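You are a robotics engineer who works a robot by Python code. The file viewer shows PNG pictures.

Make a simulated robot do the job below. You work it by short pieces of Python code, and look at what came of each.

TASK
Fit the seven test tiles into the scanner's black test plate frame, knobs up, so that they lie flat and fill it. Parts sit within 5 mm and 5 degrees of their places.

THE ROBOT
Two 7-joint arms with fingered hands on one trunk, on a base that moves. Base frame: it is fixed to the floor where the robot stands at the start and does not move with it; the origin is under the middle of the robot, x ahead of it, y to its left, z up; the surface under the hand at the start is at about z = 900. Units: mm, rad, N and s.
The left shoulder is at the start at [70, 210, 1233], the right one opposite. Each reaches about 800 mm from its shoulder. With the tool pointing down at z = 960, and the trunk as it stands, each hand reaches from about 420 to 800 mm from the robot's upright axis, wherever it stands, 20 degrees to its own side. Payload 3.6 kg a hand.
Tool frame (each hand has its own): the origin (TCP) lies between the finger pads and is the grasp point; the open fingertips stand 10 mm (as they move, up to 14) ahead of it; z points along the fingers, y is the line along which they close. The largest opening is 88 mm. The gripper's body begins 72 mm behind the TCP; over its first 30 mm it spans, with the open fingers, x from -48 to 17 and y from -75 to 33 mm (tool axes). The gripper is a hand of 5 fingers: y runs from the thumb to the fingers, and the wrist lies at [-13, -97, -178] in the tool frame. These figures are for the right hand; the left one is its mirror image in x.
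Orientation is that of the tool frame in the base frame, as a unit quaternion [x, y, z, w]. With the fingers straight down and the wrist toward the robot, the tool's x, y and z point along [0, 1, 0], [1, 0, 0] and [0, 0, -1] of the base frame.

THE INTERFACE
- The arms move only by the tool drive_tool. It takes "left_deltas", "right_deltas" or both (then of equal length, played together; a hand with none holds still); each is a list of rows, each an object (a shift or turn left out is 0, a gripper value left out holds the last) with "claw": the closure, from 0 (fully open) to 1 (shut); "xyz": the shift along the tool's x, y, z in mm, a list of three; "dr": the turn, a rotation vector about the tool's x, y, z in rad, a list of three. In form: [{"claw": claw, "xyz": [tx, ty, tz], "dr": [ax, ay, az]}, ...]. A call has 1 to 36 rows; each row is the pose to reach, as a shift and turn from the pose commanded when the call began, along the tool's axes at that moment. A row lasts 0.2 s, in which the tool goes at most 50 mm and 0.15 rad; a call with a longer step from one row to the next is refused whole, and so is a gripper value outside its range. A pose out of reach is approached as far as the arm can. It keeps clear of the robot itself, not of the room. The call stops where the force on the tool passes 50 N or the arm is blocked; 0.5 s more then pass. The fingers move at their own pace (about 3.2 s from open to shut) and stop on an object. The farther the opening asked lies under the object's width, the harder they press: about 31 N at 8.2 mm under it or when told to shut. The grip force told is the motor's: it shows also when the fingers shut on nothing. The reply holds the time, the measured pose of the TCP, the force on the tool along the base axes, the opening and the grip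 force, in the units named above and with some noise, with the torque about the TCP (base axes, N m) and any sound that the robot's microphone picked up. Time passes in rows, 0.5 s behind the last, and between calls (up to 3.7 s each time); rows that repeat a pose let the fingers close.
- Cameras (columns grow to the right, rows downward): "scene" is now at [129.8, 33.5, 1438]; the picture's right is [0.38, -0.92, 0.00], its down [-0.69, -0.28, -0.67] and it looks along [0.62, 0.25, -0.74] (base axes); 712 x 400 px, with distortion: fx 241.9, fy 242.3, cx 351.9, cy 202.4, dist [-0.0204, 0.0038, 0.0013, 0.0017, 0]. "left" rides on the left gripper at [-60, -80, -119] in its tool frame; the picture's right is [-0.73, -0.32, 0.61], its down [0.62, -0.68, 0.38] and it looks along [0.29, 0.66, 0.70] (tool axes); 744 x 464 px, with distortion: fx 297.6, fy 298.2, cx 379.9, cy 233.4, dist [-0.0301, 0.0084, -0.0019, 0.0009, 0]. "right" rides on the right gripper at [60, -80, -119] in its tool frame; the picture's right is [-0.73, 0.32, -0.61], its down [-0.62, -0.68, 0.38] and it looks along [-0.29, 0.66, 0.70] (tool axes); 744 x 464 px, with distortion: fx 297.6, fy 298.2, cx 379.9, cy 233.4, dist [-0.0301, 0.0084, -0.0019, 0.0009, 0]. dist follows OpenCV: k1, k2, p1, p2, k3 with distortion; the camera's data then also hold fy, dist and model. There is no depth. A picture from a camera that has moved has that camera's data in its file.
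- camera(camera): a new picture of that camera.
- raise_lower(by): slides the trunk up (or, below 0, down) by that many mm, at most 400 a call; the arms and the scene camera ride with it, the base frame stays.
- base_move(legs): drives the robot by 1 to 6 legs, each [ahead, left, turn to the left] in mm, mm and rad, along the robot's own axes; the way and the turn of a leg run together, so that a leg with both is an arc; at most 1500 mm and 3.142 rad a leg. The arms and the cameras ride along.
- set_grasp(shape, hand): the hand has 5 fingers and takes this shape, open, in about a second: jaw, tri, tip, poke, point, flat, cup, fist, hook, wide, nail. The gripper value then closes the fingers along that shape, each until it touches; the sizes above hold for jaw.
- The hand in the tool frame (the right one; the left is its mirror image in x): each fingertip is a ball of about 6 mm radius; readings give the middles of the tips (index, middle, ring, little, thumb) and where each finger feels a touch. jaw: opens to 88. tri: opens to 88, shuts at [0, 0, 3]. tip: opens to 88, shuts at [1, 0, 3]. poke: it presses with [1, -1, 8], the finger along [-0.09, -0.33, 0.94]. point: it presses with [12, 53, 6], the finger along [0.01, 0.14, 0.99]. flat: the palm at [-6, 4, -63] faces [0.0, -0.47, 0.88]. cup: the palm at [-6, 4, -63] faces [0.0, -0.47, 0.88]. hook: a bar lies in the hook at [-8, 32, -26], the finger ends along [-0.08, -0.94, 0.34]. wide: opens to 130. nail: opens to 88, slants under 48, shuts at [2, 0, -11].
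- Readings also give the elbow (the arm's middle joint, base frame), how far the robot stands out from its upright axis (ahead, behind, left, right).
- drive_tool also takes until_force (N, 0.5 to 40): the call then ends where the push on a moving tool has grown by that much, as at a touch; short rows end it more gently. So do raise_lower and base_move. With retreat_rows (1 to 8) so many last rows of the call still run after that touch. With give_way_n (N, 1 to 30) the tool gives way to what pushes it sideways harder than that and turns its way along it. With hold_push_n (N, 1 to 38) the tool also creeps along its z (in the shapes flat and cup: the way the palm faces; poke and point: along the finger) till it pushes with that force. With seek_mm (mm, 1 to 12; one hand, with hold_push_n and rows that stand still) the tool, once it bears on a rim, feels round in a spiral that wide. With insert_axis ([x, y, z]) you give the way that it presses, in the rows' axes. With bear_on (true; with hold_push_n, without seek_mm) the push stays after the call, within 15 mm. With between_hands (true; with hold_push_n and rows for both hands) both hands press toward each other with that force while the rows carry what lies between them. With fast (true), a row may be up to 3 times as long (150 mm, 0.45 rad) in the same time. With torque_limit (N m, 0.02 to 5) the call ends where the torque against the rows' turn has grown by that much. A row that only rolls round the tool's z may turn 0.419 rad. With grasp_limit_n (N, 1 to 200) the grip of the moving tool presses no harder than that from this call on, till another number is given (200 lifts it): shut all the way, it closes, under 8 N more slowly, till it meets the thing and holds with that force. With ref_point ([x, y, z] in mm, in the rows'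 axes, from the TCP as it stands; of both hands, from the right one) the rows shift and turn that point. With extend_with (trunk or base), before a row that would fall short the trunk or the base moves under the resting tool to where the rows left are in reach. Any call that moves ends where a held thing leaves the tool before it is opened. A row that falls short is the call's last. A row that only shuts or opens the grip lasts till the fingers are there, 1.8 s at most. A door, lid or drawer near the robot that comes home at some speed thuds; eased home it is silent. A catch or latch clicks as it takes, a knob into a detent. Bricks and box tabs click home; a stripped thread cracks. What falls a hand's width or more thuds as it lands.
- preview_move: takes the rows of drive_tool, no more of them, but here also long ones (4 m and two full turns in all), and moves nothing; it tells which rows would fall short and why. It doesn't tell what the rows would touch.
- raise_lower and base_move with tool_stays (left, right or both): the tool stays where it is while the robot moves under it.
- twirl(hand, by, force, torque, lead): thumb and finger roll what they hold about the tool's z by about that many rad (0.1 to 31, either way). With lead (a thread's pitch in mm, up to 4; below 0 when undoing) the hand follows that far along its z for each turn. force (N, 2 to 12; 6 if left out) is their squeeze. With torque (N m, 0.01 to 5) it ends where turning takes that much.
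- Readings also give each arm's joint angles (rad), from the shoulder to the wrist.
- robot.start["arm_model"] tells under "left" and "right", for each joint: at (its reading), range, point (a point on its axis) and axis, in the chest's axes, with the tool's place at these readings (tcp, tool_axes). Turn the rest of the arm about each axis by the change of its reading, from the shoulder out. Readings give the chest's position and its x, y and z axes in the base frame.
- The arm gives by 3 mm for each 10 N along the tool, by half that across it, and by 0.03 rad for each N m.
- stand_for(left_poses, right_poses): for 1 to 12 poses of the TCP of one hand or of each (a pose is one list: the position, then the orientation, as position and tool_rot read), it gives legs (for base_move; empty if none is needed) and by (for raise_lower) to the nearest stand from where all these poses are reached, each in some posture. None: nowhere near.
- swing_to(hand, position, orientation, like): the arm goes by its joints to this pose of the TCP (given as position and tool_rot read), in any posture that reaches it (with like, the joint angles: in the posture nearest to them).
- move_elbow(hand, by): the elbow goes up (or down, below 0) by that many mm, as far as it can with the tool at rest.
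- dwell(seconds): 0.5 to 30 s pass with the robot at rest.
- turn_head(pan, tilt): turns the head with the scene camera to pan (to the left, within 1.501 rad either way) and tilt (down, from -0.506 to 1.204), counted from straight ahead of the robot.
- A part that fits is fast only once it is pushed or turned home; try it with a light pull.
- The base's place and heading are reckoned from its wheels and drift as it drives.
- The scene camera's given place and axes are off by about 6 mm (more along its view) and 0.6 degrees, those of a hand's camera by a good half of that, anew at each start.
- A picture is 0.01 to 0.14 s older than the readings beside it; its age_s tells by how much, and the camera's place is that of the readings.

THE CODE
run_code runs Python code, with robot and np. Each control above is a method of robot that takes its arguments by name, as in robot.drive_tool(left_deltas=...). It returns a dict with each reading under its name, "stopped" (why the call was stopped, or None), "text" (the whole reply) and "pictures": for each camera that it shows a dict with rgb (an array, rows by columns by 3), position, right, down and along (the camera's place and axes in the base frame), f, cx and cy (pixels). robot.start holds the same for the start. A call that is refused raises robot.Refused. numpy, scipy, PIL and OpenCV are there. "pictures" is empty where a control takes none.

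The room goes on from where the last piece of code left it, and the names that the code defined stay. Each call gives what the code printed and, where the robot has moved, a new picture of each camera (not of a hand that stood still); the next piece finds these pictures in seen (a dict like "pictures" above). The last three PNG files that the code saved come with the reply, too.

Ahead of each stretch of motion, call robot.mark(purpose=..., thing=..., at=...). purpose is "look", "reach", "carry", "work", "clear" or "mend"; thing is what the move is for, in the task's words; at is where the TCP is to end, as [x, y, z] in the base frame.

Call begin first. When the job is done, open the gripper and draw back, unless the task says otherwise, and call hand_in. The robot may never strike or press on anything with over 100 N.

Request:
begin()

```text
The code runs in /workdir/runs/start0.
time: 0.0
left_position: [424.8, 380.0, 1146.0]
left_tool_rot: [0.707, 0.707, -0.001, 0.0]
left_contact_force: [-0.1, -1.0, 0.1]
left_torque: [-0.03, -0.01, 0.02]
left_grip_width: 87.9
left_grip_force: 0.1
left_shape: jaw
left_fingertips: [[-6.1, 48.9, 1.9], [9.5, 49.6, 2.6], [23.2, 50.1, -0.1], [35.7, 48.4, -16.2], [-0.4, -50.2, 1.2]]
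left_joint angles: [0.333, 2.065, -0.297, 2.194, 1.641, -0.794, 0.599]
left_elbow: [50.8, 486.7, 1372.8]
right_position: [567.9, 9.1, 1099.8]
right_tool_rot: [0.707, 0.707, -0.001, 0.0]
right_contact_force: [0.1, 0.2, 0.8]
right_torque: [0.01, -0.02, 0.02]
right_grip_width: 87.6
right_grip_force: 0.0
right_shape: jaw
right_fingertips: [[5.1, 49.1, 2.2], [-9.4, 50.6, 3.0], [-24.1, 49.7, 0.2], [-35.4, 47.8, -15.2], [-0.5, -50.2, 0.2]]
right_joint angles: [1.946, 0.279, -1.897, 1.637, -1.88, 1.201, -1.681]
right_elbow: [352.9, -268.0, 1335.0]
trunk travel left (down, up): [-769.0, 171.0]
robot x, y, heading: [-2.9, -2.6, -0.004]
stands out: [633.0, 267.0, 562.0, 333.0]
chest position: [2.8, 1.7, 1231.7]
chest axes: [[1.0, 0.0, -0.0024], [0.0, 1.0, -0.0014], [0.0024, 0.0014, 1.0]]
head pan, tilt: [0.391, 0.838]
at 0 s; pictures: scene, right, left
```

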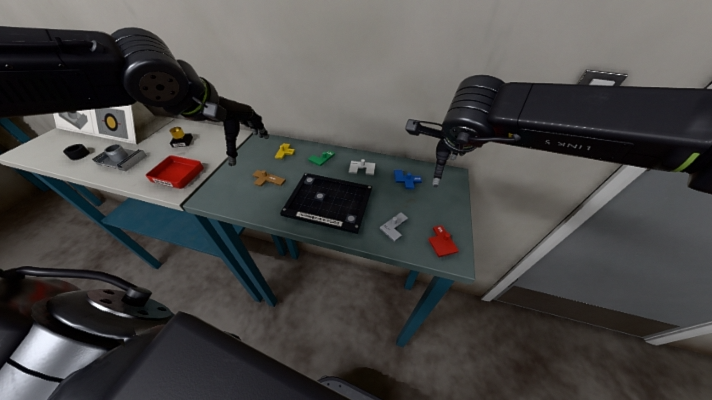

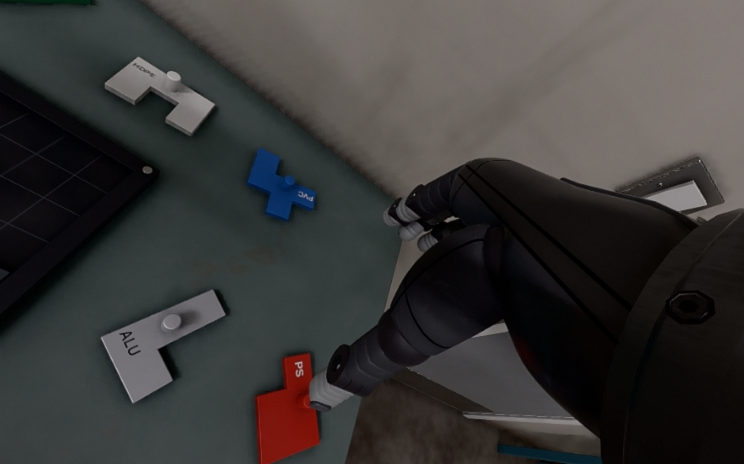

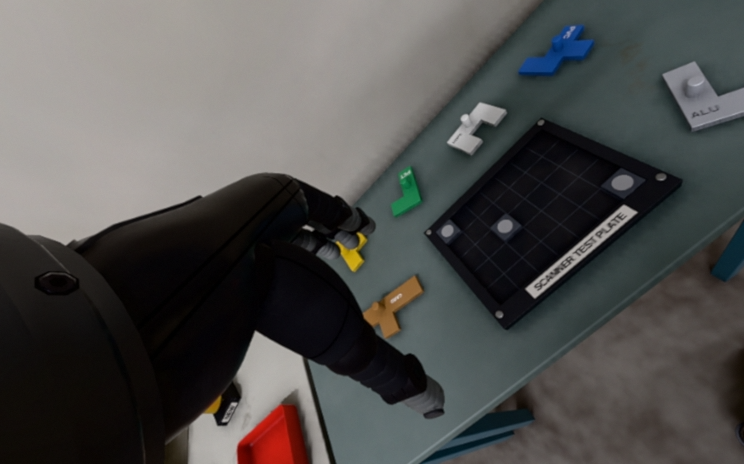

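```python
import cv2, numpy as np
from PIL import Image
print(robot.start.keys())
P=robot.start['pictures']
for k,v in P.items():
    print(k,{kk:(vv if kk!='rgb' else vv.shape) for kk,vv in v.items()})
print(robot.start['arm_model'])
def save(name,img): Image.fromarray(np.asarray(img).astype(np.uint8)).save(name)
def crop(p,x0,y0,x1,y1,s=4,gain=1.0):
    im=p['rgb'][y0:y1,x0:x1]
    im=cv2.resize(im,None,fx=s,fy=s,interpolation=cv2.INTER_CUBIC)
    return np.clip(255*(im/255.)**(1/gain),0,255).astype(np.uint8)
save('a.png',crop(P['scene'],230,125,490,285,6,1.4))
save('b.png',crop(P['left'],330,0,744,350,4,1.6))
save('c.png',crop(P['right'],0,0,400,464,3,1.6))
```

```text
dict_keys(['stopped', 'text', 'time', 'left_position', 'left_tool_rot', 'left_contact_force', 'left_torque', 'left_grip_width', 'left_grip_force', 'left_shape', 'left_fingertips', 'left_joint angles', 'left_elbow', 'right_position', 'right_tool_rot', 'right_contact_force', 'right_torque', 'right_grip_width', 'right_grip_force', 'right_shape', 'right_fingertips', 'right_joint angles', 'right_elbow', 'trunk travel left (down, up)', 'robot x, y, heading', 'stands out', 'chest position', 'chest axes', 'head pan, tilt', 'pictures', 'arm_model'])
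scene {'position': array([ 129.8,   33.5, 1438. ]), 'right': array([ 3.817e-01, -9.243e-01,  4.000e-04]), 'down': array([-0.6884, -0.2845, -0.6672]), 'along': array([ 0.6168,  0.2544, -0.7448]), 'f': 241.9, 'cx': 351.9, 'cy': 202.4, 'fy': 242.3, 'dist': array([-0.0204,  0.0038,  0.0013,  0.0017,  0.    ]), 'model': 'radial', 'age_s': 0.051, 'rgb': (400, 712, 3)}
right {'position': array([ 488.9,   69.7, 1218.1]), 'right': array([ 0.3233, -0.725 ,  0.6081]), 'down': array([-0.682 , -0.6241, -0.3814]), 'along': array([ 0.656 , -0.2914, -0.6962]), 'f': 297.6, 'cx': 379.9, 'cy': 233.4, 'fy': 298.2, 'dist': array([-0.0301,  0.0084, -0.0019,  0.0009,  0.    ]), 'model': 'radial', 'age_s': 0.038, 'rgb': (464, 744, 3)}
left {'position': array([ 345.6,  318.9, 1264.1]), 'right': array([-0.3244, -0.7258, -0.6066]), 'down': array([-0.6807,  0.6244, -0.383 ]), 'along': array([ 0.6568,  0.2887, -0.6966]), 'f': 297.6, 'cx': 379.9, 'cy': 233.4, 'fy': 298.2, 'dist': array([-0.0301,  0.0084, -0.0019,  0.0009,  0.    ]), 'model': 'radial', 'age_s': 0.027, 'rgb': (464, 744, 3)}
{'left': {'at': [0.33353, 2.06403, -0.29618, 2.19458, 1.64131, -0.79412, 0.59917], 'range': [[-1.15192, 2.96706], [-0.40143, 2.56563], [-2.56563, 2.56563], [0.03491, 2.51327], [-2.86234, 2.86234], [-1.41372, 1.41372], [-3.00197, 3.00197]], 'point': [[67.1, 140.7, 0.5], [67.1, 208.6, 0.6], [52.7, 289.6, 41.8], [48.0, 482.6, 140.2], [144.3, 468.3, 133.2], [321.1, 388.7, 93.0], [354.4, 388.8, 49.2]], 'axis': [[0.0, -1.0, -0.0014], [0.9441, -0.0004, 0.3296], [0.1561, -0.8802, -0.4482], [0.0022, 0.4541, -0.8909], [-0.8929, 0.4021, 0.2027], [-0.4493, -0.8251, -0.3425], [-0.6048, -0.0013, 0.7964]], 'slides': [False, False, False, False, False, False, False], 'tcp': [418.6, 376.4, -84.5], 'tool_axes': [[0.0002, 1.0, 0.0018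], [1.0, -0.0003, 0.0038], [0.0038, 0.0018, -1.0]]}, 'right': {'at': [1.94517, 0.27855, -1.89752, 1.63747, -1.87989, 1.20114, -1.6804], 'range': [[-1.15192, 2.96706], [-0.40143, 2.56563], [-2.56563, 2.56563], [0.03491, 2.51327], [-2.86234, 2.86234], [-1.41372, 1.41372], [-3.00197, 3.00197]], 'point': [[67.1, -144.0, 0.1], [67.1, -212.0, 0.0], [149.4, -237.3, 32.5], [351.8, -269.9, 102.6], [406.4, -189.8, 91.5], [465.8, -6.1, 47.1], [499.1, -6.1, 3.3]], 'axis': [[0.0, -1.0, -0.0014], [0.3679, 0.0013, -0.9299], [0.894, -0.2754, 0.3534], [-0.2664, 0.3073, 0.9135], [0.2998, 0.9272, -0.2245], [-0.7916, 0.1104, -0.601], [0.6048, 0.0013, -0.7964]], 'slides': [False, False, False, False, False, False, False], 'tcp': [563.3, 6.8, -130.4], 'tool_axes': [[0.0001, 1.0, 0.0017], [1.0, -0.0001, 0.0038], [0.0038, 0.0017, -1.0]]}}
at 0 s; pictures: a.png, b.png, c.png
```

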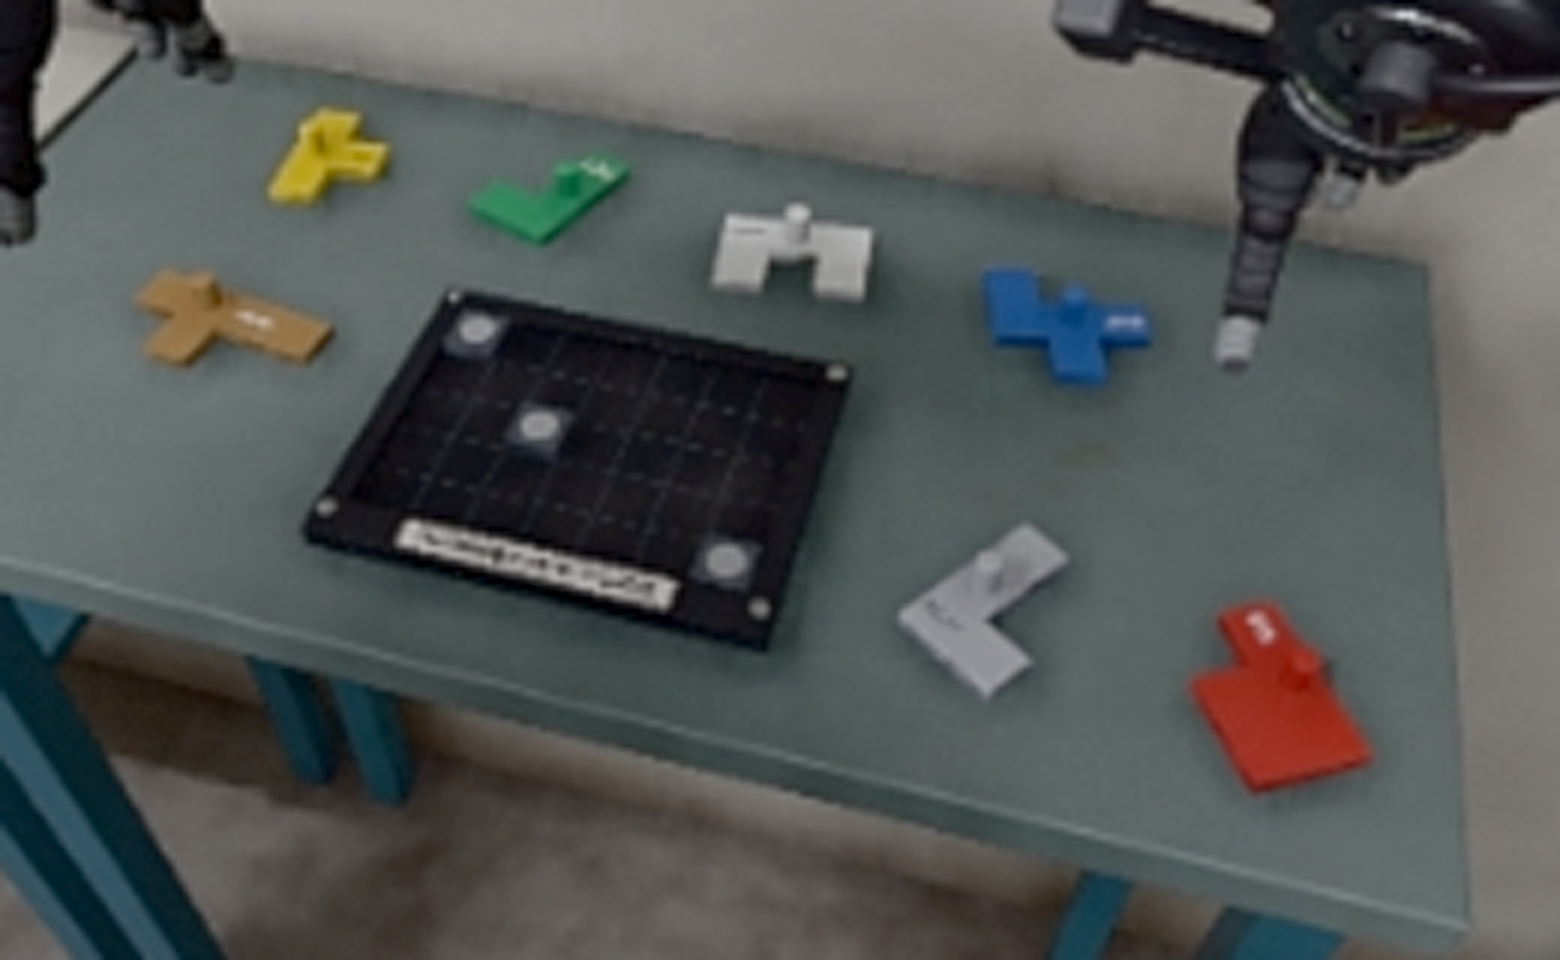

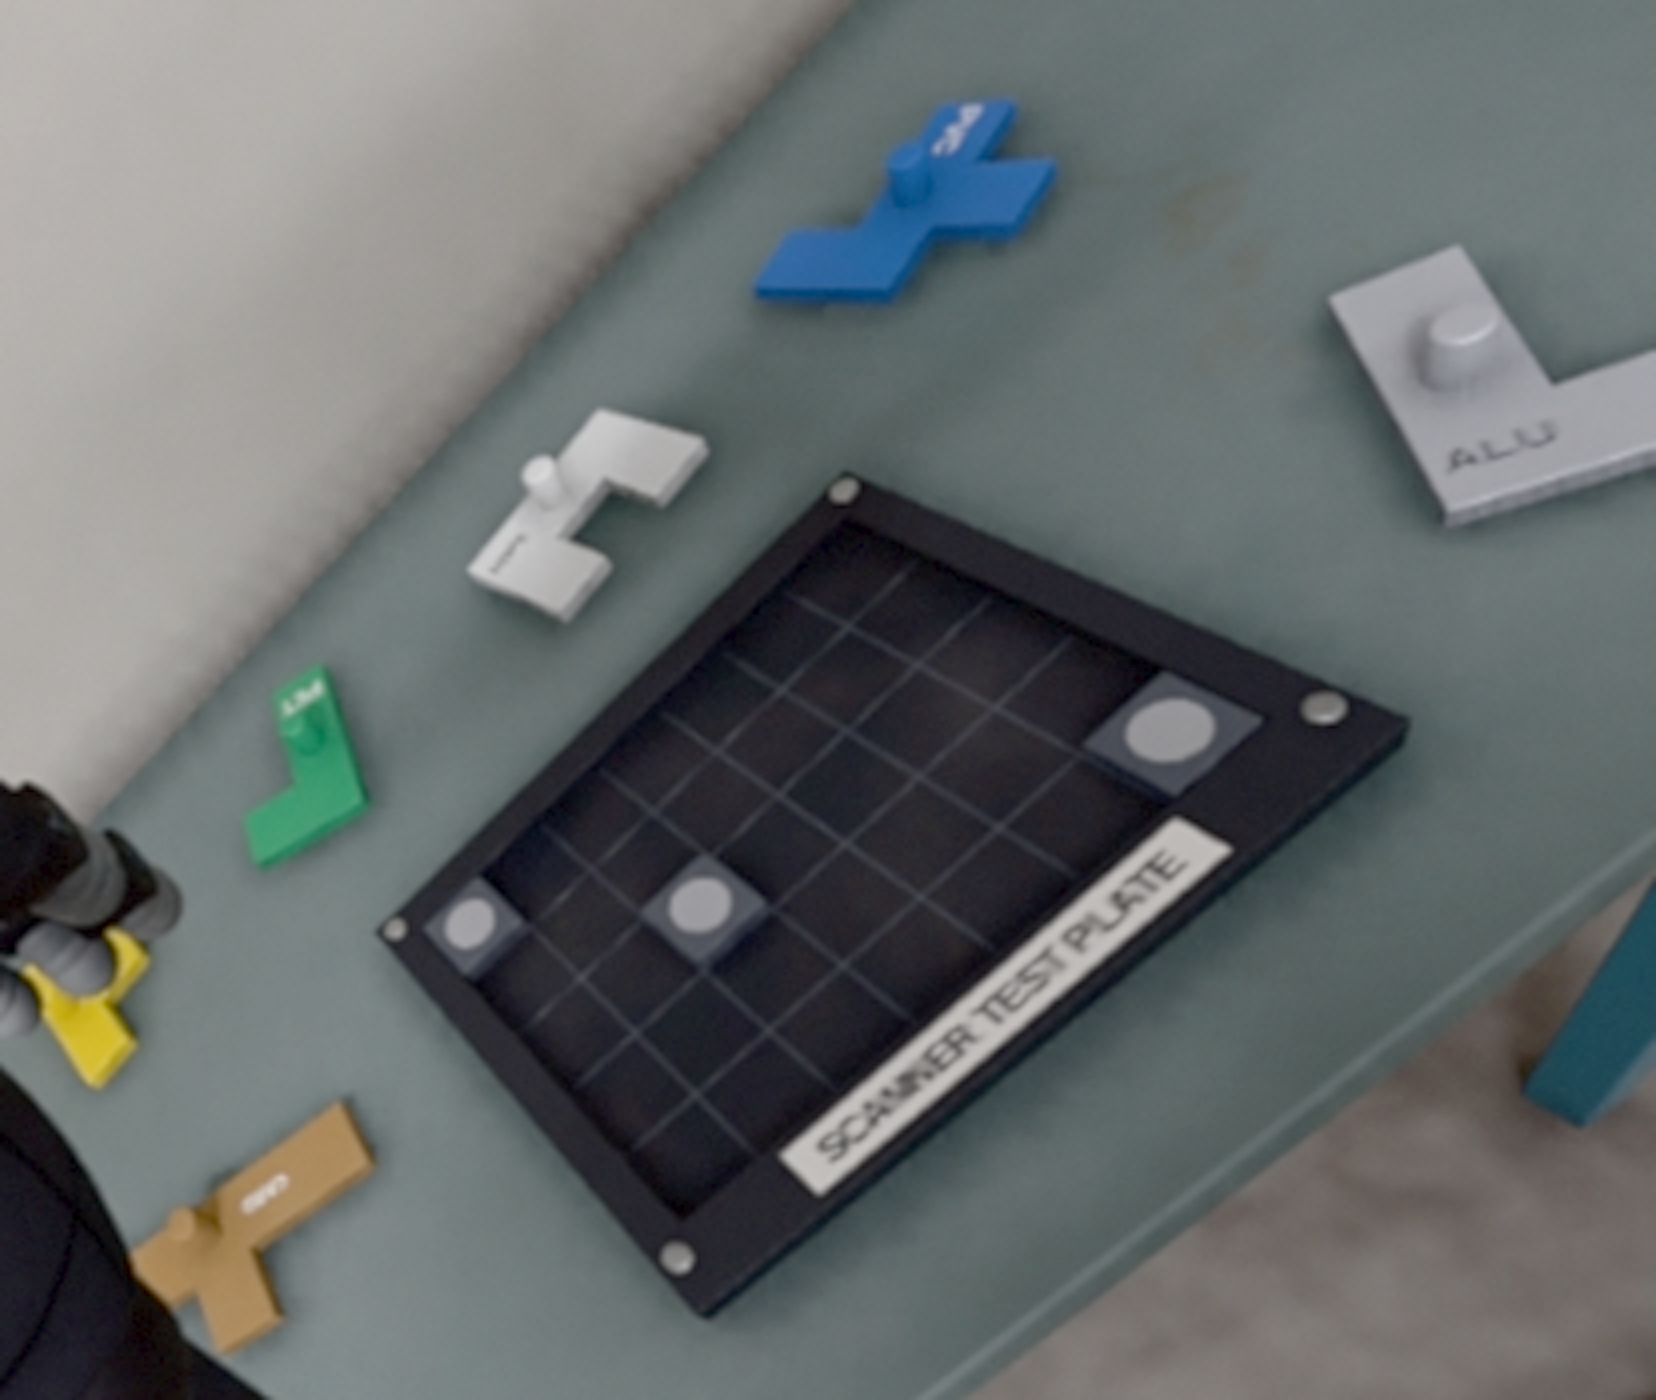

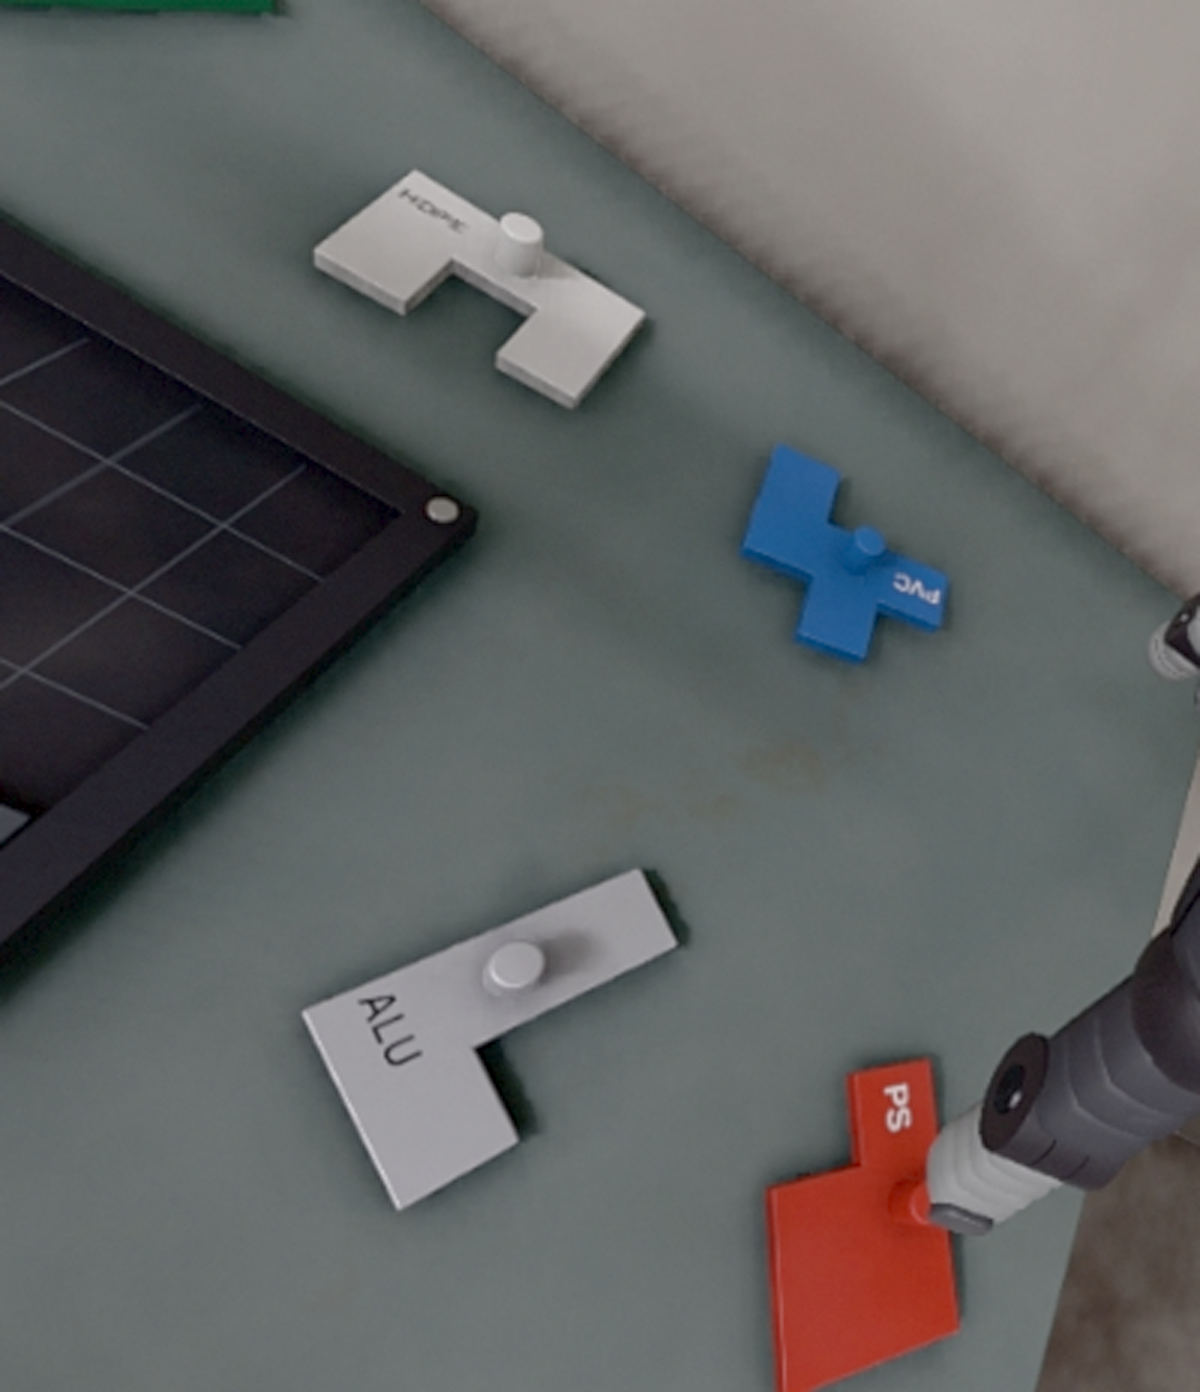

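```python
from scipy.spatial.transform import Rotation as Rot
def camR(p):
    R=np.array([p['right'],p['down'],p['along']],float)
    u,s,vt=np.linalg.svd(R); return u@vt
def proj(p,X):
    X=np.asarray(X,float); sh=X.shape[:-1]
    c=(X.reshape(-1,3)-p['position'])@camR(p).T
    x=c[:,0]/c[:,2]; y=c[:,1]/c[:,2]
    k1,k2,p1,p2,k3=p['dist']; r2=x*x+y*y
    rad=1+k1*r2+k2*r2*r2+k3*r2**3
    xd=x*rad+2*p1*x*y+p2*(r2+2*x*x); yd=y*rad+p1*(r2+2*y*y)+2*p2*x*y
    uv=np.stack([p['f']*xd+p['cx'],p['fy']*yd+p['cy']],-1)
    uv[c[:,2]<=1]=-1e4
    return uv.reshape(sh+(2,))
def ray(p,uv):
    uv=np.asarray(uv,float).reshape(-1,1,2)
    K=np.array([[p['f'],0,p['cx']],[0,p['fy'],p['cy']],[0,0,1]])
    n=cv2.undistortPointsIter(uv,K,np.array(p['dist']),None,None,(3,50,1e-9)).reshape(-1,2)
    d=np.c_[n,np.ones(len(n))]@camR(p)
    return d/np.linalg.norm(d,axis=1,keepdims=True)
def back(p,uv,z):
    d=ray(p,uv); t=(z-p['position'][2])/d[:,2]
    return p['position']+d*t[:,None]
def ortho(p,z,x0,x1,y0,y1,s=2,gain=1.4,grid=50):
    # image up = +x, image left = +y
    xs=x1-(np.arange(int((x1-x0)*s))+.5)/s; ys=y1-(np.arange(int((y1-y0)*s))+.5)/s
    X=np.stack(list(np.meshgrid(xs,ys,indexing='ij'))+[np.full((len(xs),len(ys)),z)],-1)
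    uv=proj(p,X).astype(np.float32)
    im=cv2.remap(np.ascontiguousarray(p['rgb']),uv[...,0],uv[...,1],cv2.INTER_CUBIC)
    im=np.clip(255*(np.clip(im,0,255)/255.)**(1/gain),0,255).astype(np.uint8)
    if grid:
        for x in np.arange(np.ceil(x0/grid)*grid,x1,grid):
            r=int((x1-x)*s); cv2.line(im,(0,r),(12,r),(255,255,0),1); cv2.putText(im,str(int(x)),(14,r+4),0,0.4,(255,255,0),1)
            for y in np.arange(np.ceil(y0/grid)*grid,y1,grid):
                cv2.circle(im,(int((y1-y)*s),r),1,(255,255,0),-1)
        for y in np.arange(np.ceil(y0/grid)*grid,y1,grid):
            c=int((y1-y)*s); cv2.line(im,(c,0),(c,12),(255,255,0),1); cv2.putText(im,str(int(y)),(c-12,24),0,0.4,(255,255,0),1)
    return im
def avgpic(cam,n=6):
    ps=[robot.camera(camera=cam)['pictures'][cam] for i in range(n)]
    p=dict(ps[0]); p['rgb']=np.mean([q['rgb'].astype(np.float32) for q in ps],0).astype(np.float32)
    for k in ['position','right','down','along']: p[k]=np.mean([q[k] for q in ps],0)
    return p
r=robot.camera(camera='scene'); print(r['text'])
A0={c:avgpic(c) for c in ['scene','left','right']}
for c in A0:
    print(c,A0[c]['position'],A0[c]['along'])
    save(c+'_o.png',ortho(A0[c],908,380,880,-220,620,2))
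```

```text
taken
scene [ 129.8   33.5 1438. ] [ 0.6168  0.2544 -0.7448]
left [ 345.6  318.9 1264.1] [ 0.6568  0.2887 -0.6966]
right [ 488.9   69.7 1218.1] [ 0.656  -0.2914 -0.6962]
at 0 s; pictures: scene_o.png, left_o.png, right_o.png
```

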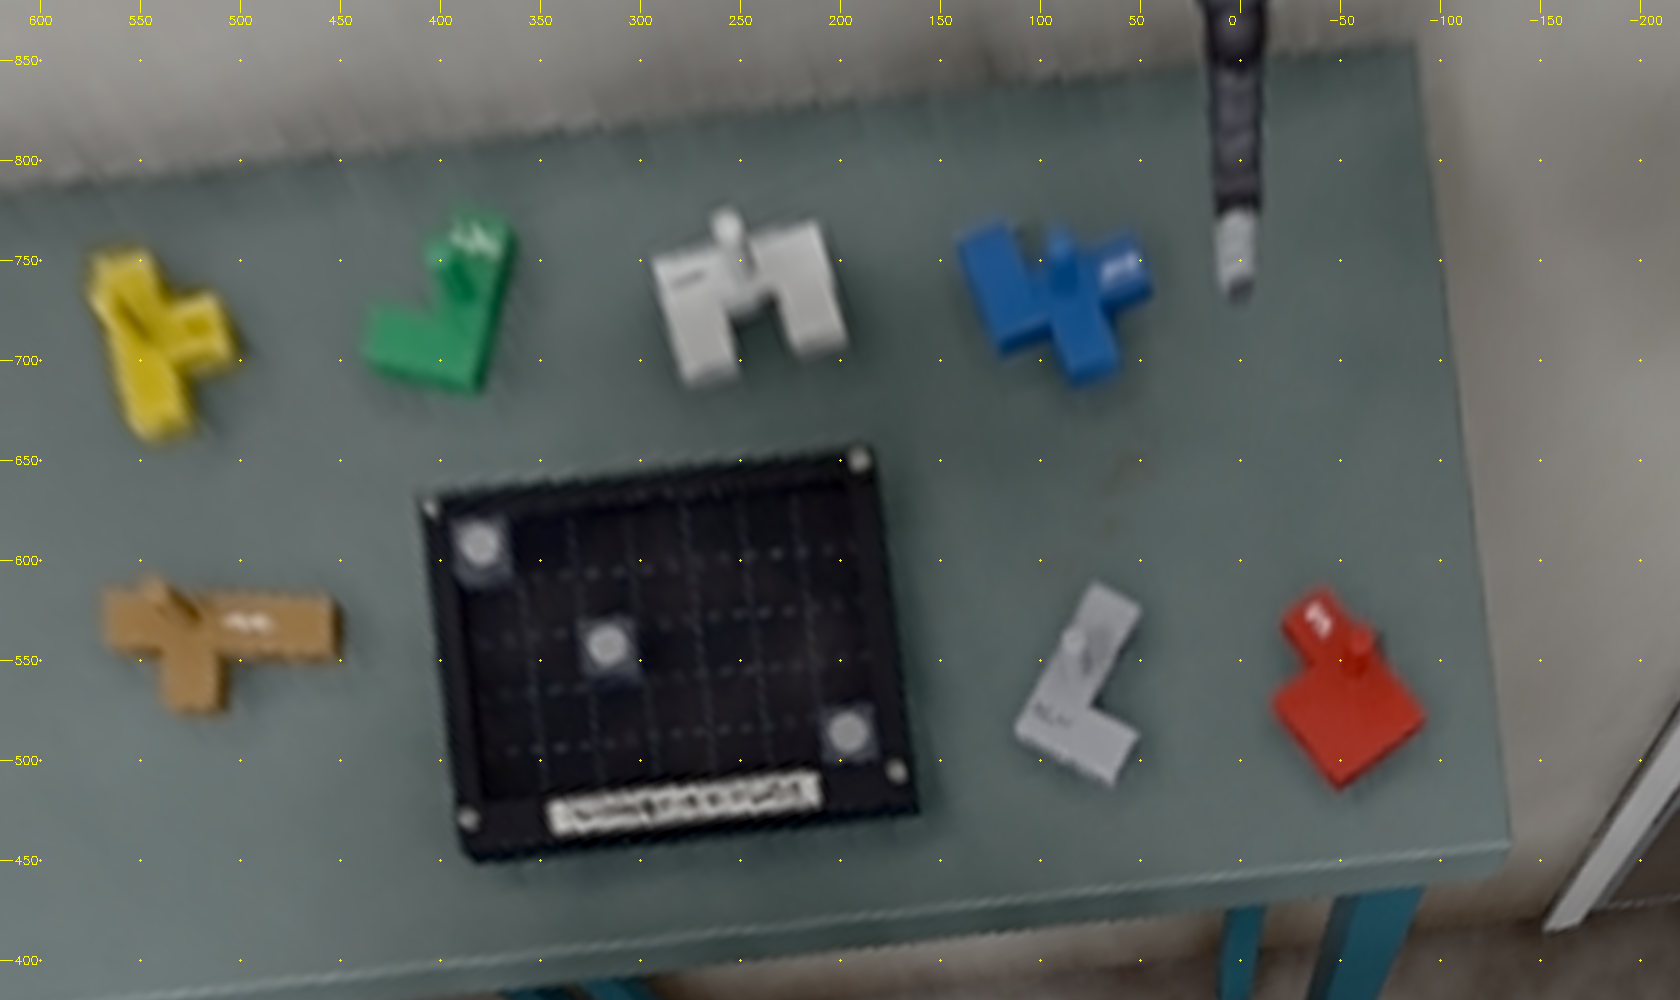

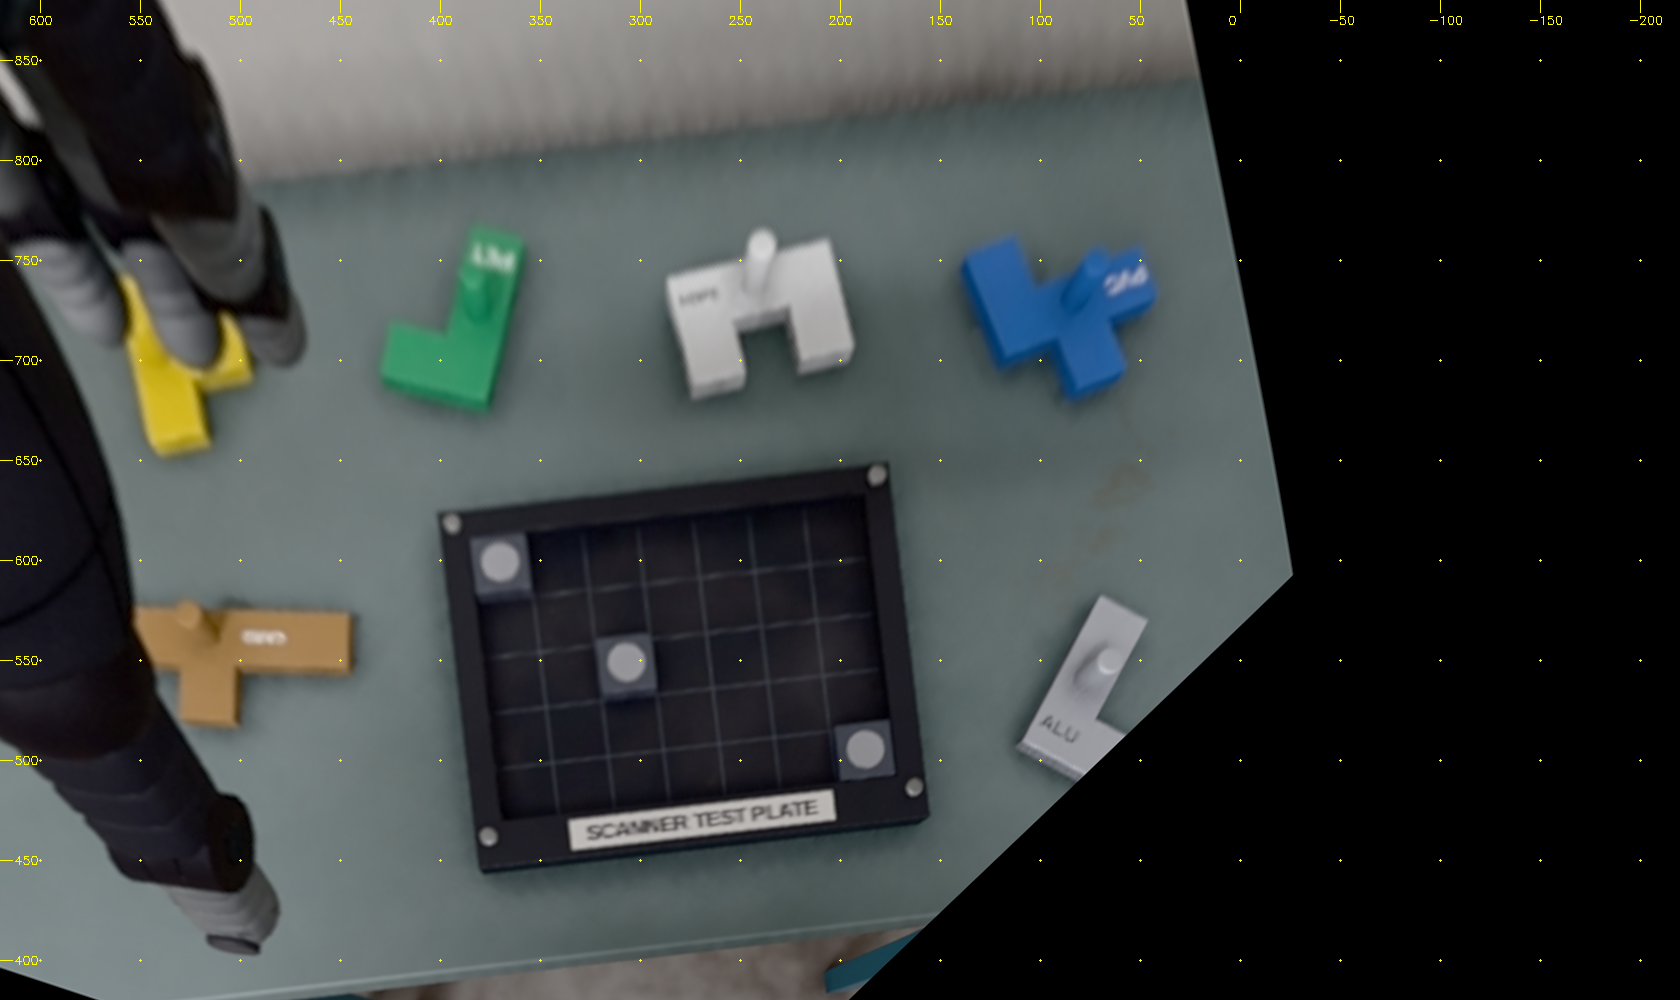

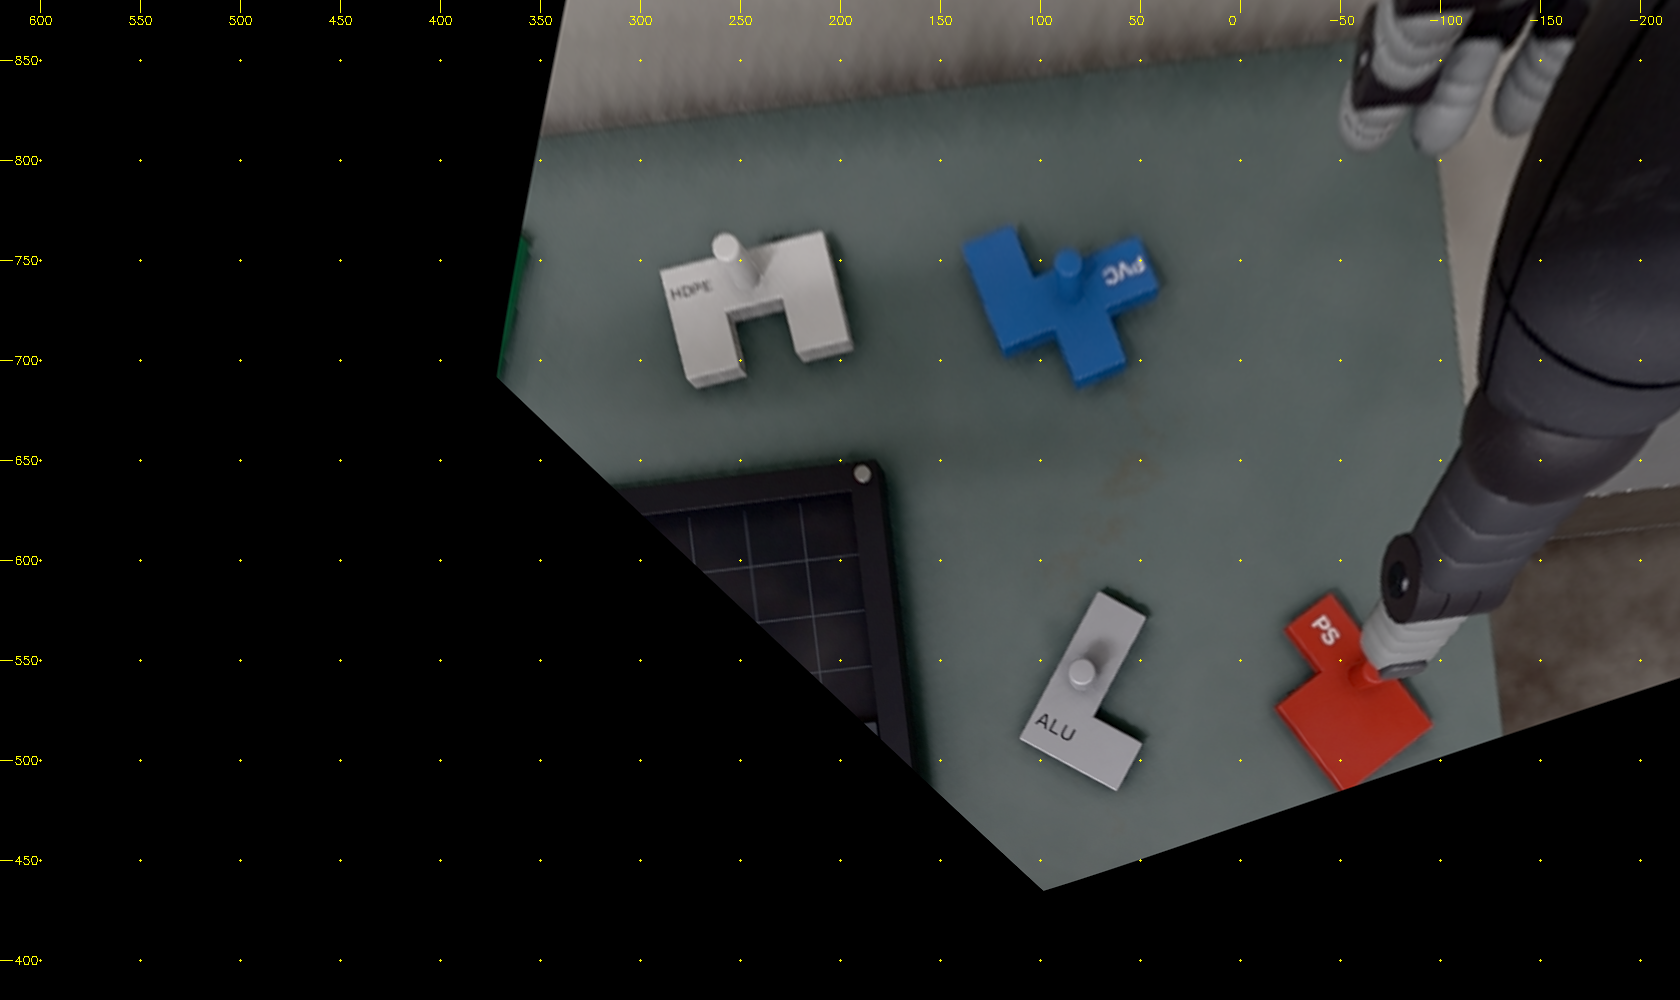

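```python
T={'yellow':[(0,0),(0,1),(0,-1),(1,0)],
'green':[(0,0),(0,1),(0,-1),(-1,-1)],
'white':[(0,0),(-1,0),(1,0),(-1,-1),(1,-1)],
'blue':[(0,0),(-1,0),(1,0),(-1,1),(0,-1)],
'tan':[(0,0),(-1,0),(1,0),(2,0),(0,-1)],
'alu':[(0,0),(0,1),(0,-1),(1,-1)],
'red':[(0,0),(0,1),(0,-1),(-1,0),(-1,-1)]}
ang0={'yellow':14,'green':-13,'white':13,'blue':22,'tan':-2,'alu':-28,'red':38}
blocked={(0,4),(2,2),(6,0)}
free={(c,r) for c in range(7) for r in range(5)}-blocked
def rotc(c,k):
    x,y=c
    for i in range(k%4): x,y=-y,x
    return (x,y)
pl={n:[(k,(c,r),frozenset((c+rotc(q,k)[0],r+rotc(q,k)[1]) for q in T[n])) for k in range(4) for c in range(7) for r in range(5)] for n in T}
pl={n:[p for p in pl[n] if p[2]<=free] for n in T}
sols=[]
def rec(rem,names,cur):
    if not names: sols.append(dict(cur)); return
    c=min(rem)
    for n in names:
        for p in pl[n]:
            if c in p[2] and p[2]<=rem:
                cur[n]=p; rec(rem-p[2],[m for m in names if m!=n],cur); del cur[n]
rec(frozenset(free),list(T),{})
print(len(sols))
for s in sols:
    for r in range(4,-1,-1):
        print(' '.join(next(((n[0].upper() if s[n][1]==(c,r) else n[0]) for n in s if (c,r) in s[n][2]),'#') for c in range(7)))
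    print({n:(s[n][1],int((s[n][0]*90+6-ang0[n]+180)%360-180)) for n in s})
```

```text
1
# g g y w W w
a G y Y w b w
A g # y b B b
a a t r R r b
t t T t r r #
{'tan': ((2, 0), -172), 'alu': ((0, 2), 34), 'green': ((1, 3), -161), 'yellow': ((3, 3), 172), 'red': ((4, 1), 58), 'blue': ((5, 2), 164), 'white': ((5, 4), -7)}
at 0 s; pictures: none, as the robot has not moved
```

```python
from scipy.optimize import least_squares
SOL=sols[0]
AM=robot.start['arm_model']
def rv(v):
    th=np.linalg.norm(v)
    if th<1e-12: return np.eye(3)
    k=np.asarray(v)/th; K=np.array([[0,-k[2],k[1]],[k[2],0,-k[0]],[-k[1],k[0],0]])
    return np.eye(3)+np.sin(th)*K+(1-np.cos(th))*K@K
AMn={h:dict(at=np.array(AM[h]['at']),pt=np.array(AM[h]['point']),ax=np.array(AM[h]['axis'])/np.linalg.norm(AM[h]['axis'],axis=1,keepdims=True),rng=np.array(AM[h]['range']),tcp=np.array(AM[h]['tcp']),R=np.array(AM[h]['tool_axes']).T) for h in AM}
def fk(h,q,cp,cR):
    m=AMn[h]; R=cR.copy(); t=np.array(cp,float); pts=[];axs=[]
    for i in range(7):
        p=R@m['pt'][i]+t; a=R@m['ax'][i]; pts.append(p); axs.append(a)
        Ri=rv(a*(q[i]-m['at'][i])); R=Ri@R; t=Ri@(t-p)+p
    return R@m['tcp']+t,R@m['R'],np.array(pts),np.array(axs)
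def logR(R): return Rot.from_matrix(R).as_rotvec()
def ik(h,pos,Rt,q0,cp,cR,it=60,margin=0.06):
    m=AMn[h]; q=np.array(q0,float); lo=m['rng'][:,0]+margin; hi=m['rng'][:,1]-margin
    for k in range(it):
        p,R,pts,axs=fk(h,q,cp,cR)
        e=np.r_[(pos-p)/300,logR(Rt@R.T)]
        if np.linalg.norm(e)<1e-3: return q,True
        J=np.r_[np.cross(axs,p-pts).T/300,axs.T]
        w=np.ones(7)
        for _ in range(3):
            Jw=J*w
            dq=w*(Jw.T@np.linalg.solve(Jw@Jw.T+1e-3*np.eye(6),e))
            bad=((q<=lo+1e-6)&(dq<0))|((q>=hi-1e-6)&(dq>0))
            if not bad.any(): break
            w[bad]=0
        s=np.abs(dq).max()
        if s>0.3: dq*=0.3/s
        q=np.clip(q+dq,lo,hi)
    return q,False
R0=np.array([[0,1,0],[1,0,0],[0,0,-1.]])
def Rz(d): return rv([0,0,np.radians(d)])
def Ryaw(d): return Rz(d)@R0
S=robot.start
cp0=np.array(S['chest position']); cR0=np.array(S['chest axes']).T
for h in ['left','right']:
    p,R,pts,axs=fk(h,S[h+'_joint angles'],cp0,cR0); print(p,S[h+'_position']); print(pts.round(0))
knob0={'yellow':(703,540),'green':(725,380),'white':(738,243),'blue':(733,85),'tan':(560,517),'alu':(543,78),'red':(540,-60)}
th=np.radians(6.3); U=np.array([np.sin(th),-np.cos(th)]); V=np.array([np.cos(th),np.sin(th)])
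def cellxy(c,r): return np.array([549,311])+28*((c-2)*U+(r-2)*V)
def yawrange(h,xy,z,cp,cR,yaw0=0):
    out=[]
    best=None
    for y0 in [0,30,-30,60,-60,90,-90]:
        q,ok=ik(h,np.r_[xy,z],Ryaw(yaw0+y0),[1.2,1.0,-1.0*(-1 if h=='left' else 1),1.6,1.7*(1 if h=='left' else -1),-0.9*(1 if h=='left' else -1),1.0*(1 if h=='left' else -1)],cp,cR,150)
        if ok: best=(q,y0); break
    if best is None: return None
    for sg in [-1,1]:
        q,y=best
        while abs(y)<260:
            q2,ok=ik(h,np.r_[xy,z],Ryaw(yaw0+y+5*sg),q,cp,cR)
            if not ok: break
            q=q2;y+=5*sg
        out.append(y)
    return out
for n in knob0:
    for h in ['left','right']:
        print(n,h,yawrange(h,knob0[n],925,cp0,cR0),yawrange(h,cellxy(*SOL[n][1]),925,cp0,cR0))
```

```text
[ 421.12522212  378.51618761 1145.47602031] [424.8, 380.0, 1146.0]
[[  70.  142. 1232.]
 [  70.  210. 1232.]
 [  56.  291. 1273.]
 [  51.  484. 1371.]
 [ 147.  470. 1364.]
 [ 324.  391. 1323.]
 [ 357.  391. 1279.]]
[ 566.13253982    8.2283235  1100.63169827] [567.9, 9.1, 1099.8]
[[  70. -142. 1232.]
 [  70. -210. 1232.]
 [ 152. -236. 1264.]
 [ 355. -268. 1334.]
 [ 409. -188. 1323.]
 [ 469.   -4. 1278.]
 [ 502.   -5. 1234.]]
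yellow left None [-100, 95]
yellow right None None
green left [5, 40] [-90, 95]
green right None None
white left [-20, 40] [-95, 90]
white right None None
blue left [-25, 20] [-115, 90]
blue right None [30, 50]
tan left [-50, 115] [-130, 80]
tan right None None
alu left [-135, 80] [-95, 95]
alu right [-45, 60] None
red left [-130, 50] [-125, 90]
red right [-80, 55] None
at 0 s; pictures: none, as the robot has not moved
```

```python
import time
for z in [0,150,300]: print(z,back(A0['scene'],[[325,378],[350,383],[375,398],[402,345],[272,305]],z).round(0).tolist())
def chest(bx,by,hd,dz):
    R=Rz(hd); return np.array([bx,by,0])+R@cp0+[0,0,dz],R@cR0
hands={'yellow':'left','green':'left','tan':'left','white':'right','blue':'right','alu':'right','red':'right'}
t0=time.time()
for st in [(60,270,6,0),(60,270,6,-80),(100,270,6,0),(100,270,6,-80),(100,270,6,60),(130,270,6,0)]:
    cp,cR=chest(*st); print(st)
    print({n:(yawrange(hands[n],knob0[n],925,cp,cR),yawrange(hands[n],cellxy(*SOL[n][1]),925,cp,cR)) for n in knob0})
    print(time.time()-t0)
```

```text
0 [[213.0, 210.0, 0.0], [241.0, 90.0, 0.0], [233.0, -39.0, 0.0], [495.0, -100.0, 0.0], [405.0, 650.0, 0.0]]
150 [[204.0, 192.0, 150.0], [230.0, 84.0, 150.0], [223.0, -32.0, 150.0], [457.0, -86.0, 150.0], [376.0, 585.0, 150.0]]
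300 [[195.0, 173.0, 300.0], [218.0, 78.0, 300.0], [212.0, -24.0, 300.0], [419.0, -72.0, 300.0], [348.0, 521.0, 300.0]]
(60, 270, 6, 0)
{'yellow': ([-65, 85], [-135, 65]), 'green': ([-60, 35], [-135, 85]), 'white': ([-60, 35], [-75, 55]), 'blue': ([-80, 25], [-85, 65]), 'tan': ([-130, 95], [-175, 90]), 'alu': ([-70, 45], [-55, 70]), 'red': ([-55, 25], [-90, 70])}
1.0012946128845215
(60, 270, 6, -80)
{'yellow': ([-70, 80], [-130, 65]), 'green': ([-70, 60], [-130, 80]), 'white': ([-55, 35], [-70, 55]), 'blue': ([-75, 25], [-80, 60]), 'tan': ([-120, 85], [-160, 90]), 'alu': ([-55, 45], [-55, 70]), 'red': ([-35, 25], [-85, 65])}
2.015162467956543
(100, 270, 6, 0)
{'yellow': ([-85, 90], [-150, 70]), 'green': ([-85, 70], [-155, 90]), 'white': ([-65, 40], [-80, 60]), 'blue': ([-85, 30], [-100, 70]), 'tan': ([-145, 100], [-210, 70]), 'alu': ([-30, 50], [-50, 80]), 'red': ([-45, 105], [-115, 80])}
3.134453773498535
(100, 270, 6, -80)
{'yellow': ([-85, 80], [-145, 70]), 'green': ([-90, 70], [-145, 90]), 'white': ([-60, 40], [-75, 60]), 'blue': ([-75, 30], [-90, 65]), 'tan': ([-135, 85], [-180, 95]), 'alu': ([-35, 45], [-55, 75]), 'red': ([-115, 25], [-100, 70])}
4.342887878417969
(100, 270, 6, 60)
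{'yellow': ([-75, 65], [-150, 70]), 'green': ([-75, 40], [-5, 0]), 'white': ([-70, 40], [-85, 65]), 'blue': ([-90, 30], [-105, 75]), 'tan': ([-155, 105], [-10, 0]), 'alu': ([10, 55], [-50, 80]), 'red': ([-60, 30], [-260, 80])}
5.401168584823608
(130, 270, 6, 0)
{'yellow': ([-100, 95], [-160, 75]), 'green': ([-100, 75], [-170, 100]), 'white': ([-70, 45], [-90, 65]), 'blue': ([-85, 35], [-260, 75]), 'tan': ([-160, 95], [-240, 50]), 'alu': ([-20, 50], [-45, 85]), 'red': ([-35, 105], [-260, 85])}
6.591096639633179
at 0 s; pictures: none, as the robot has not moved
```

```python
turn={'tan':-172,'alu':34,'green':-161,'yellow':-188,'red':58,'blue':164,'white':-7}
def rowsfrom(p0,Rc,poses):
    return [{'xyz':(Rc.T@(np.asarray(p)-p0)).tolist(),'dr':logR(Rc.T@R).tolist()} for p,R in poses]
def emulate(h,seq,st,verbose=True):
    bx,by,hd,dz=st; Rb=Rz(hd)
    p0=np.array(S[h+'_position']); Rc=Rot.from_quat(S[h+'_tool_rot']).as_matrix()
    poses=[];lab=[]
    for n,y in seq:
        a=np.array(knob0[n],float); b=cellxy(*SOL[n][1]); y2=y+turn[n]
        if lab: 
            poses.append(((last[0]+np.r_[a,980])/2,(last[1]+y)/2)); lab.append(n+' way')
        for l,p,yy in [('over',np.r_[a,980],y),('pick',np.r_[a,920],y),('mid',np.r_[(a+b)/2,980],(y+y2)/2),('overplace',np.r_[b,970],y2),('place',np.r_[b,922],y2)]:
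            poses.append((p,yy)); lab.append(n+' '+l)
        last=(np.r_[b,980],y2)
    poses=[(Rb.T@(p-[bx,by,dz]),Ryaw(y-hd)) for p,y in poses]
    r=robot.preview_move(**{h+'_deltas':rowsfrom(p0,Rc,poses)})
    if verbose: print(h,seq,st,'\n  ',r['text'])
    return r
st=(100,270,6,0)
for sq in [[('tan',70)],[('green',50)],[('yellow',70)]]: r=emulate('left',sq,st)
for sq in [[('white',0)],[('blue',-50)],[('alu',0)],[('red',-15)]]: r=emulate('right',sq,st)
print(r.keys())
```

```text
left [('tan', 70)] (100, 270, 6, 0) 
   every row is in reach
left fingertips at the last pose, as now bent (base frame): [[373.0, -53.0, 920.0], [386.0, -58.0, 919.0], [399.0, -62.0, 922.0], [412.0, -64.0, 938.0], [408.0, 40.0, 921.0]]
left [('green', 50)] (100, 270, 6, 0) 
   left hand would fall short: row 1, 2, 3, 4, 5 (row 1: joint 1, 2 at its end (1 is at the shoulder); short by 155.0 mm and 0.279 rad; another posture of the arm reaches the last pose; with extend_with the robot looks for a place from which the rows are in reach)
left fingertips at the last pose, as now bent (base frame): [[450.0, -21.0, 920.0], [462.0, -28.0, 919.0], [475.0, -34.0, 922.0], [487.0, -38.0, 938.0], [500.0, 65.0, 921.0]]
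left [('yellow', 70)] (100, 270, 6, 0) 
   left hand would fall short: row 4, 5 (row 4: the arm would meet the other arm; short by 27.0 mm and 0.314 rad; the last pose is in reach with the trunk moved by 50.0 mm; with extend_with the robot looks for a place from which the rows are in reach)
left fingertips at the last pose, as now bent (base frame): [[446.0, -73.0, 920.0], [457.0, -82.0, 919.0], [468.0, -90.0, 922.0], [480.0, -95.0, 938.0], [505.0, 6.0, 921.0]]
right [('white', 0)] (100, 270, 6, 0) 
   every row is in reach
right fingertips at the last pose, as now bent (base frame): [[556.0, -96.0, 921.0], [554.0, -110.0, 920.0], [550.0, -124.0, 923.0], [546.0, -136.0, 939.0], [458.0, -79.0, 921.0]]
right [('blue', -50)] (100, 270, 6, 0) 
   right hand would fall short: row 4, 5 (row 4: joint 7 at its end (1 is at the shoulder); short by 77.0 mm and 0.96 rad; another posture of the arm reaches the last pose; with extend_with the robot looks for a place from which the rows are in reach)
right fingertips at the last pose, as now bent (base frame): [[431.0, -45.0, 920.0], [444.0, -40.0, 920.0], [457.0, -36.0, 923.0], [470.0, -34.0, 939.0], [466.0, -138.0, 921.0]]
right [('alu', 0)] (100, 270, 6, 0) 
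   every row is in reach
right fingertips at the last pose, as now bent (base frame): [[491.0, 77.0, 921.0], [499.0, 65.0, 920.0], [505.0, 53.0, 923.0], [509.0, 40.0, 939.0], [406.0, 26.0, 922.0]]
right [('red', -15)] (100, 270, 6, 0) 
   every row is in reach
right fingertips at the last pose, as now bent (base frame): [[459.0, -29.0, 921.0], [468.0, -40.0, 920.0], [477.0, -51.0, 923.0], [483.0, -62.0, 939.0], [383.0, -93.0, 921.0]]
dict_keys(['stopped', 'text', 'every row is in reach', 'right fingertips at the last pose, as now bent (base frame)', 'pictures'])
at 0 s; pictures: scene
```

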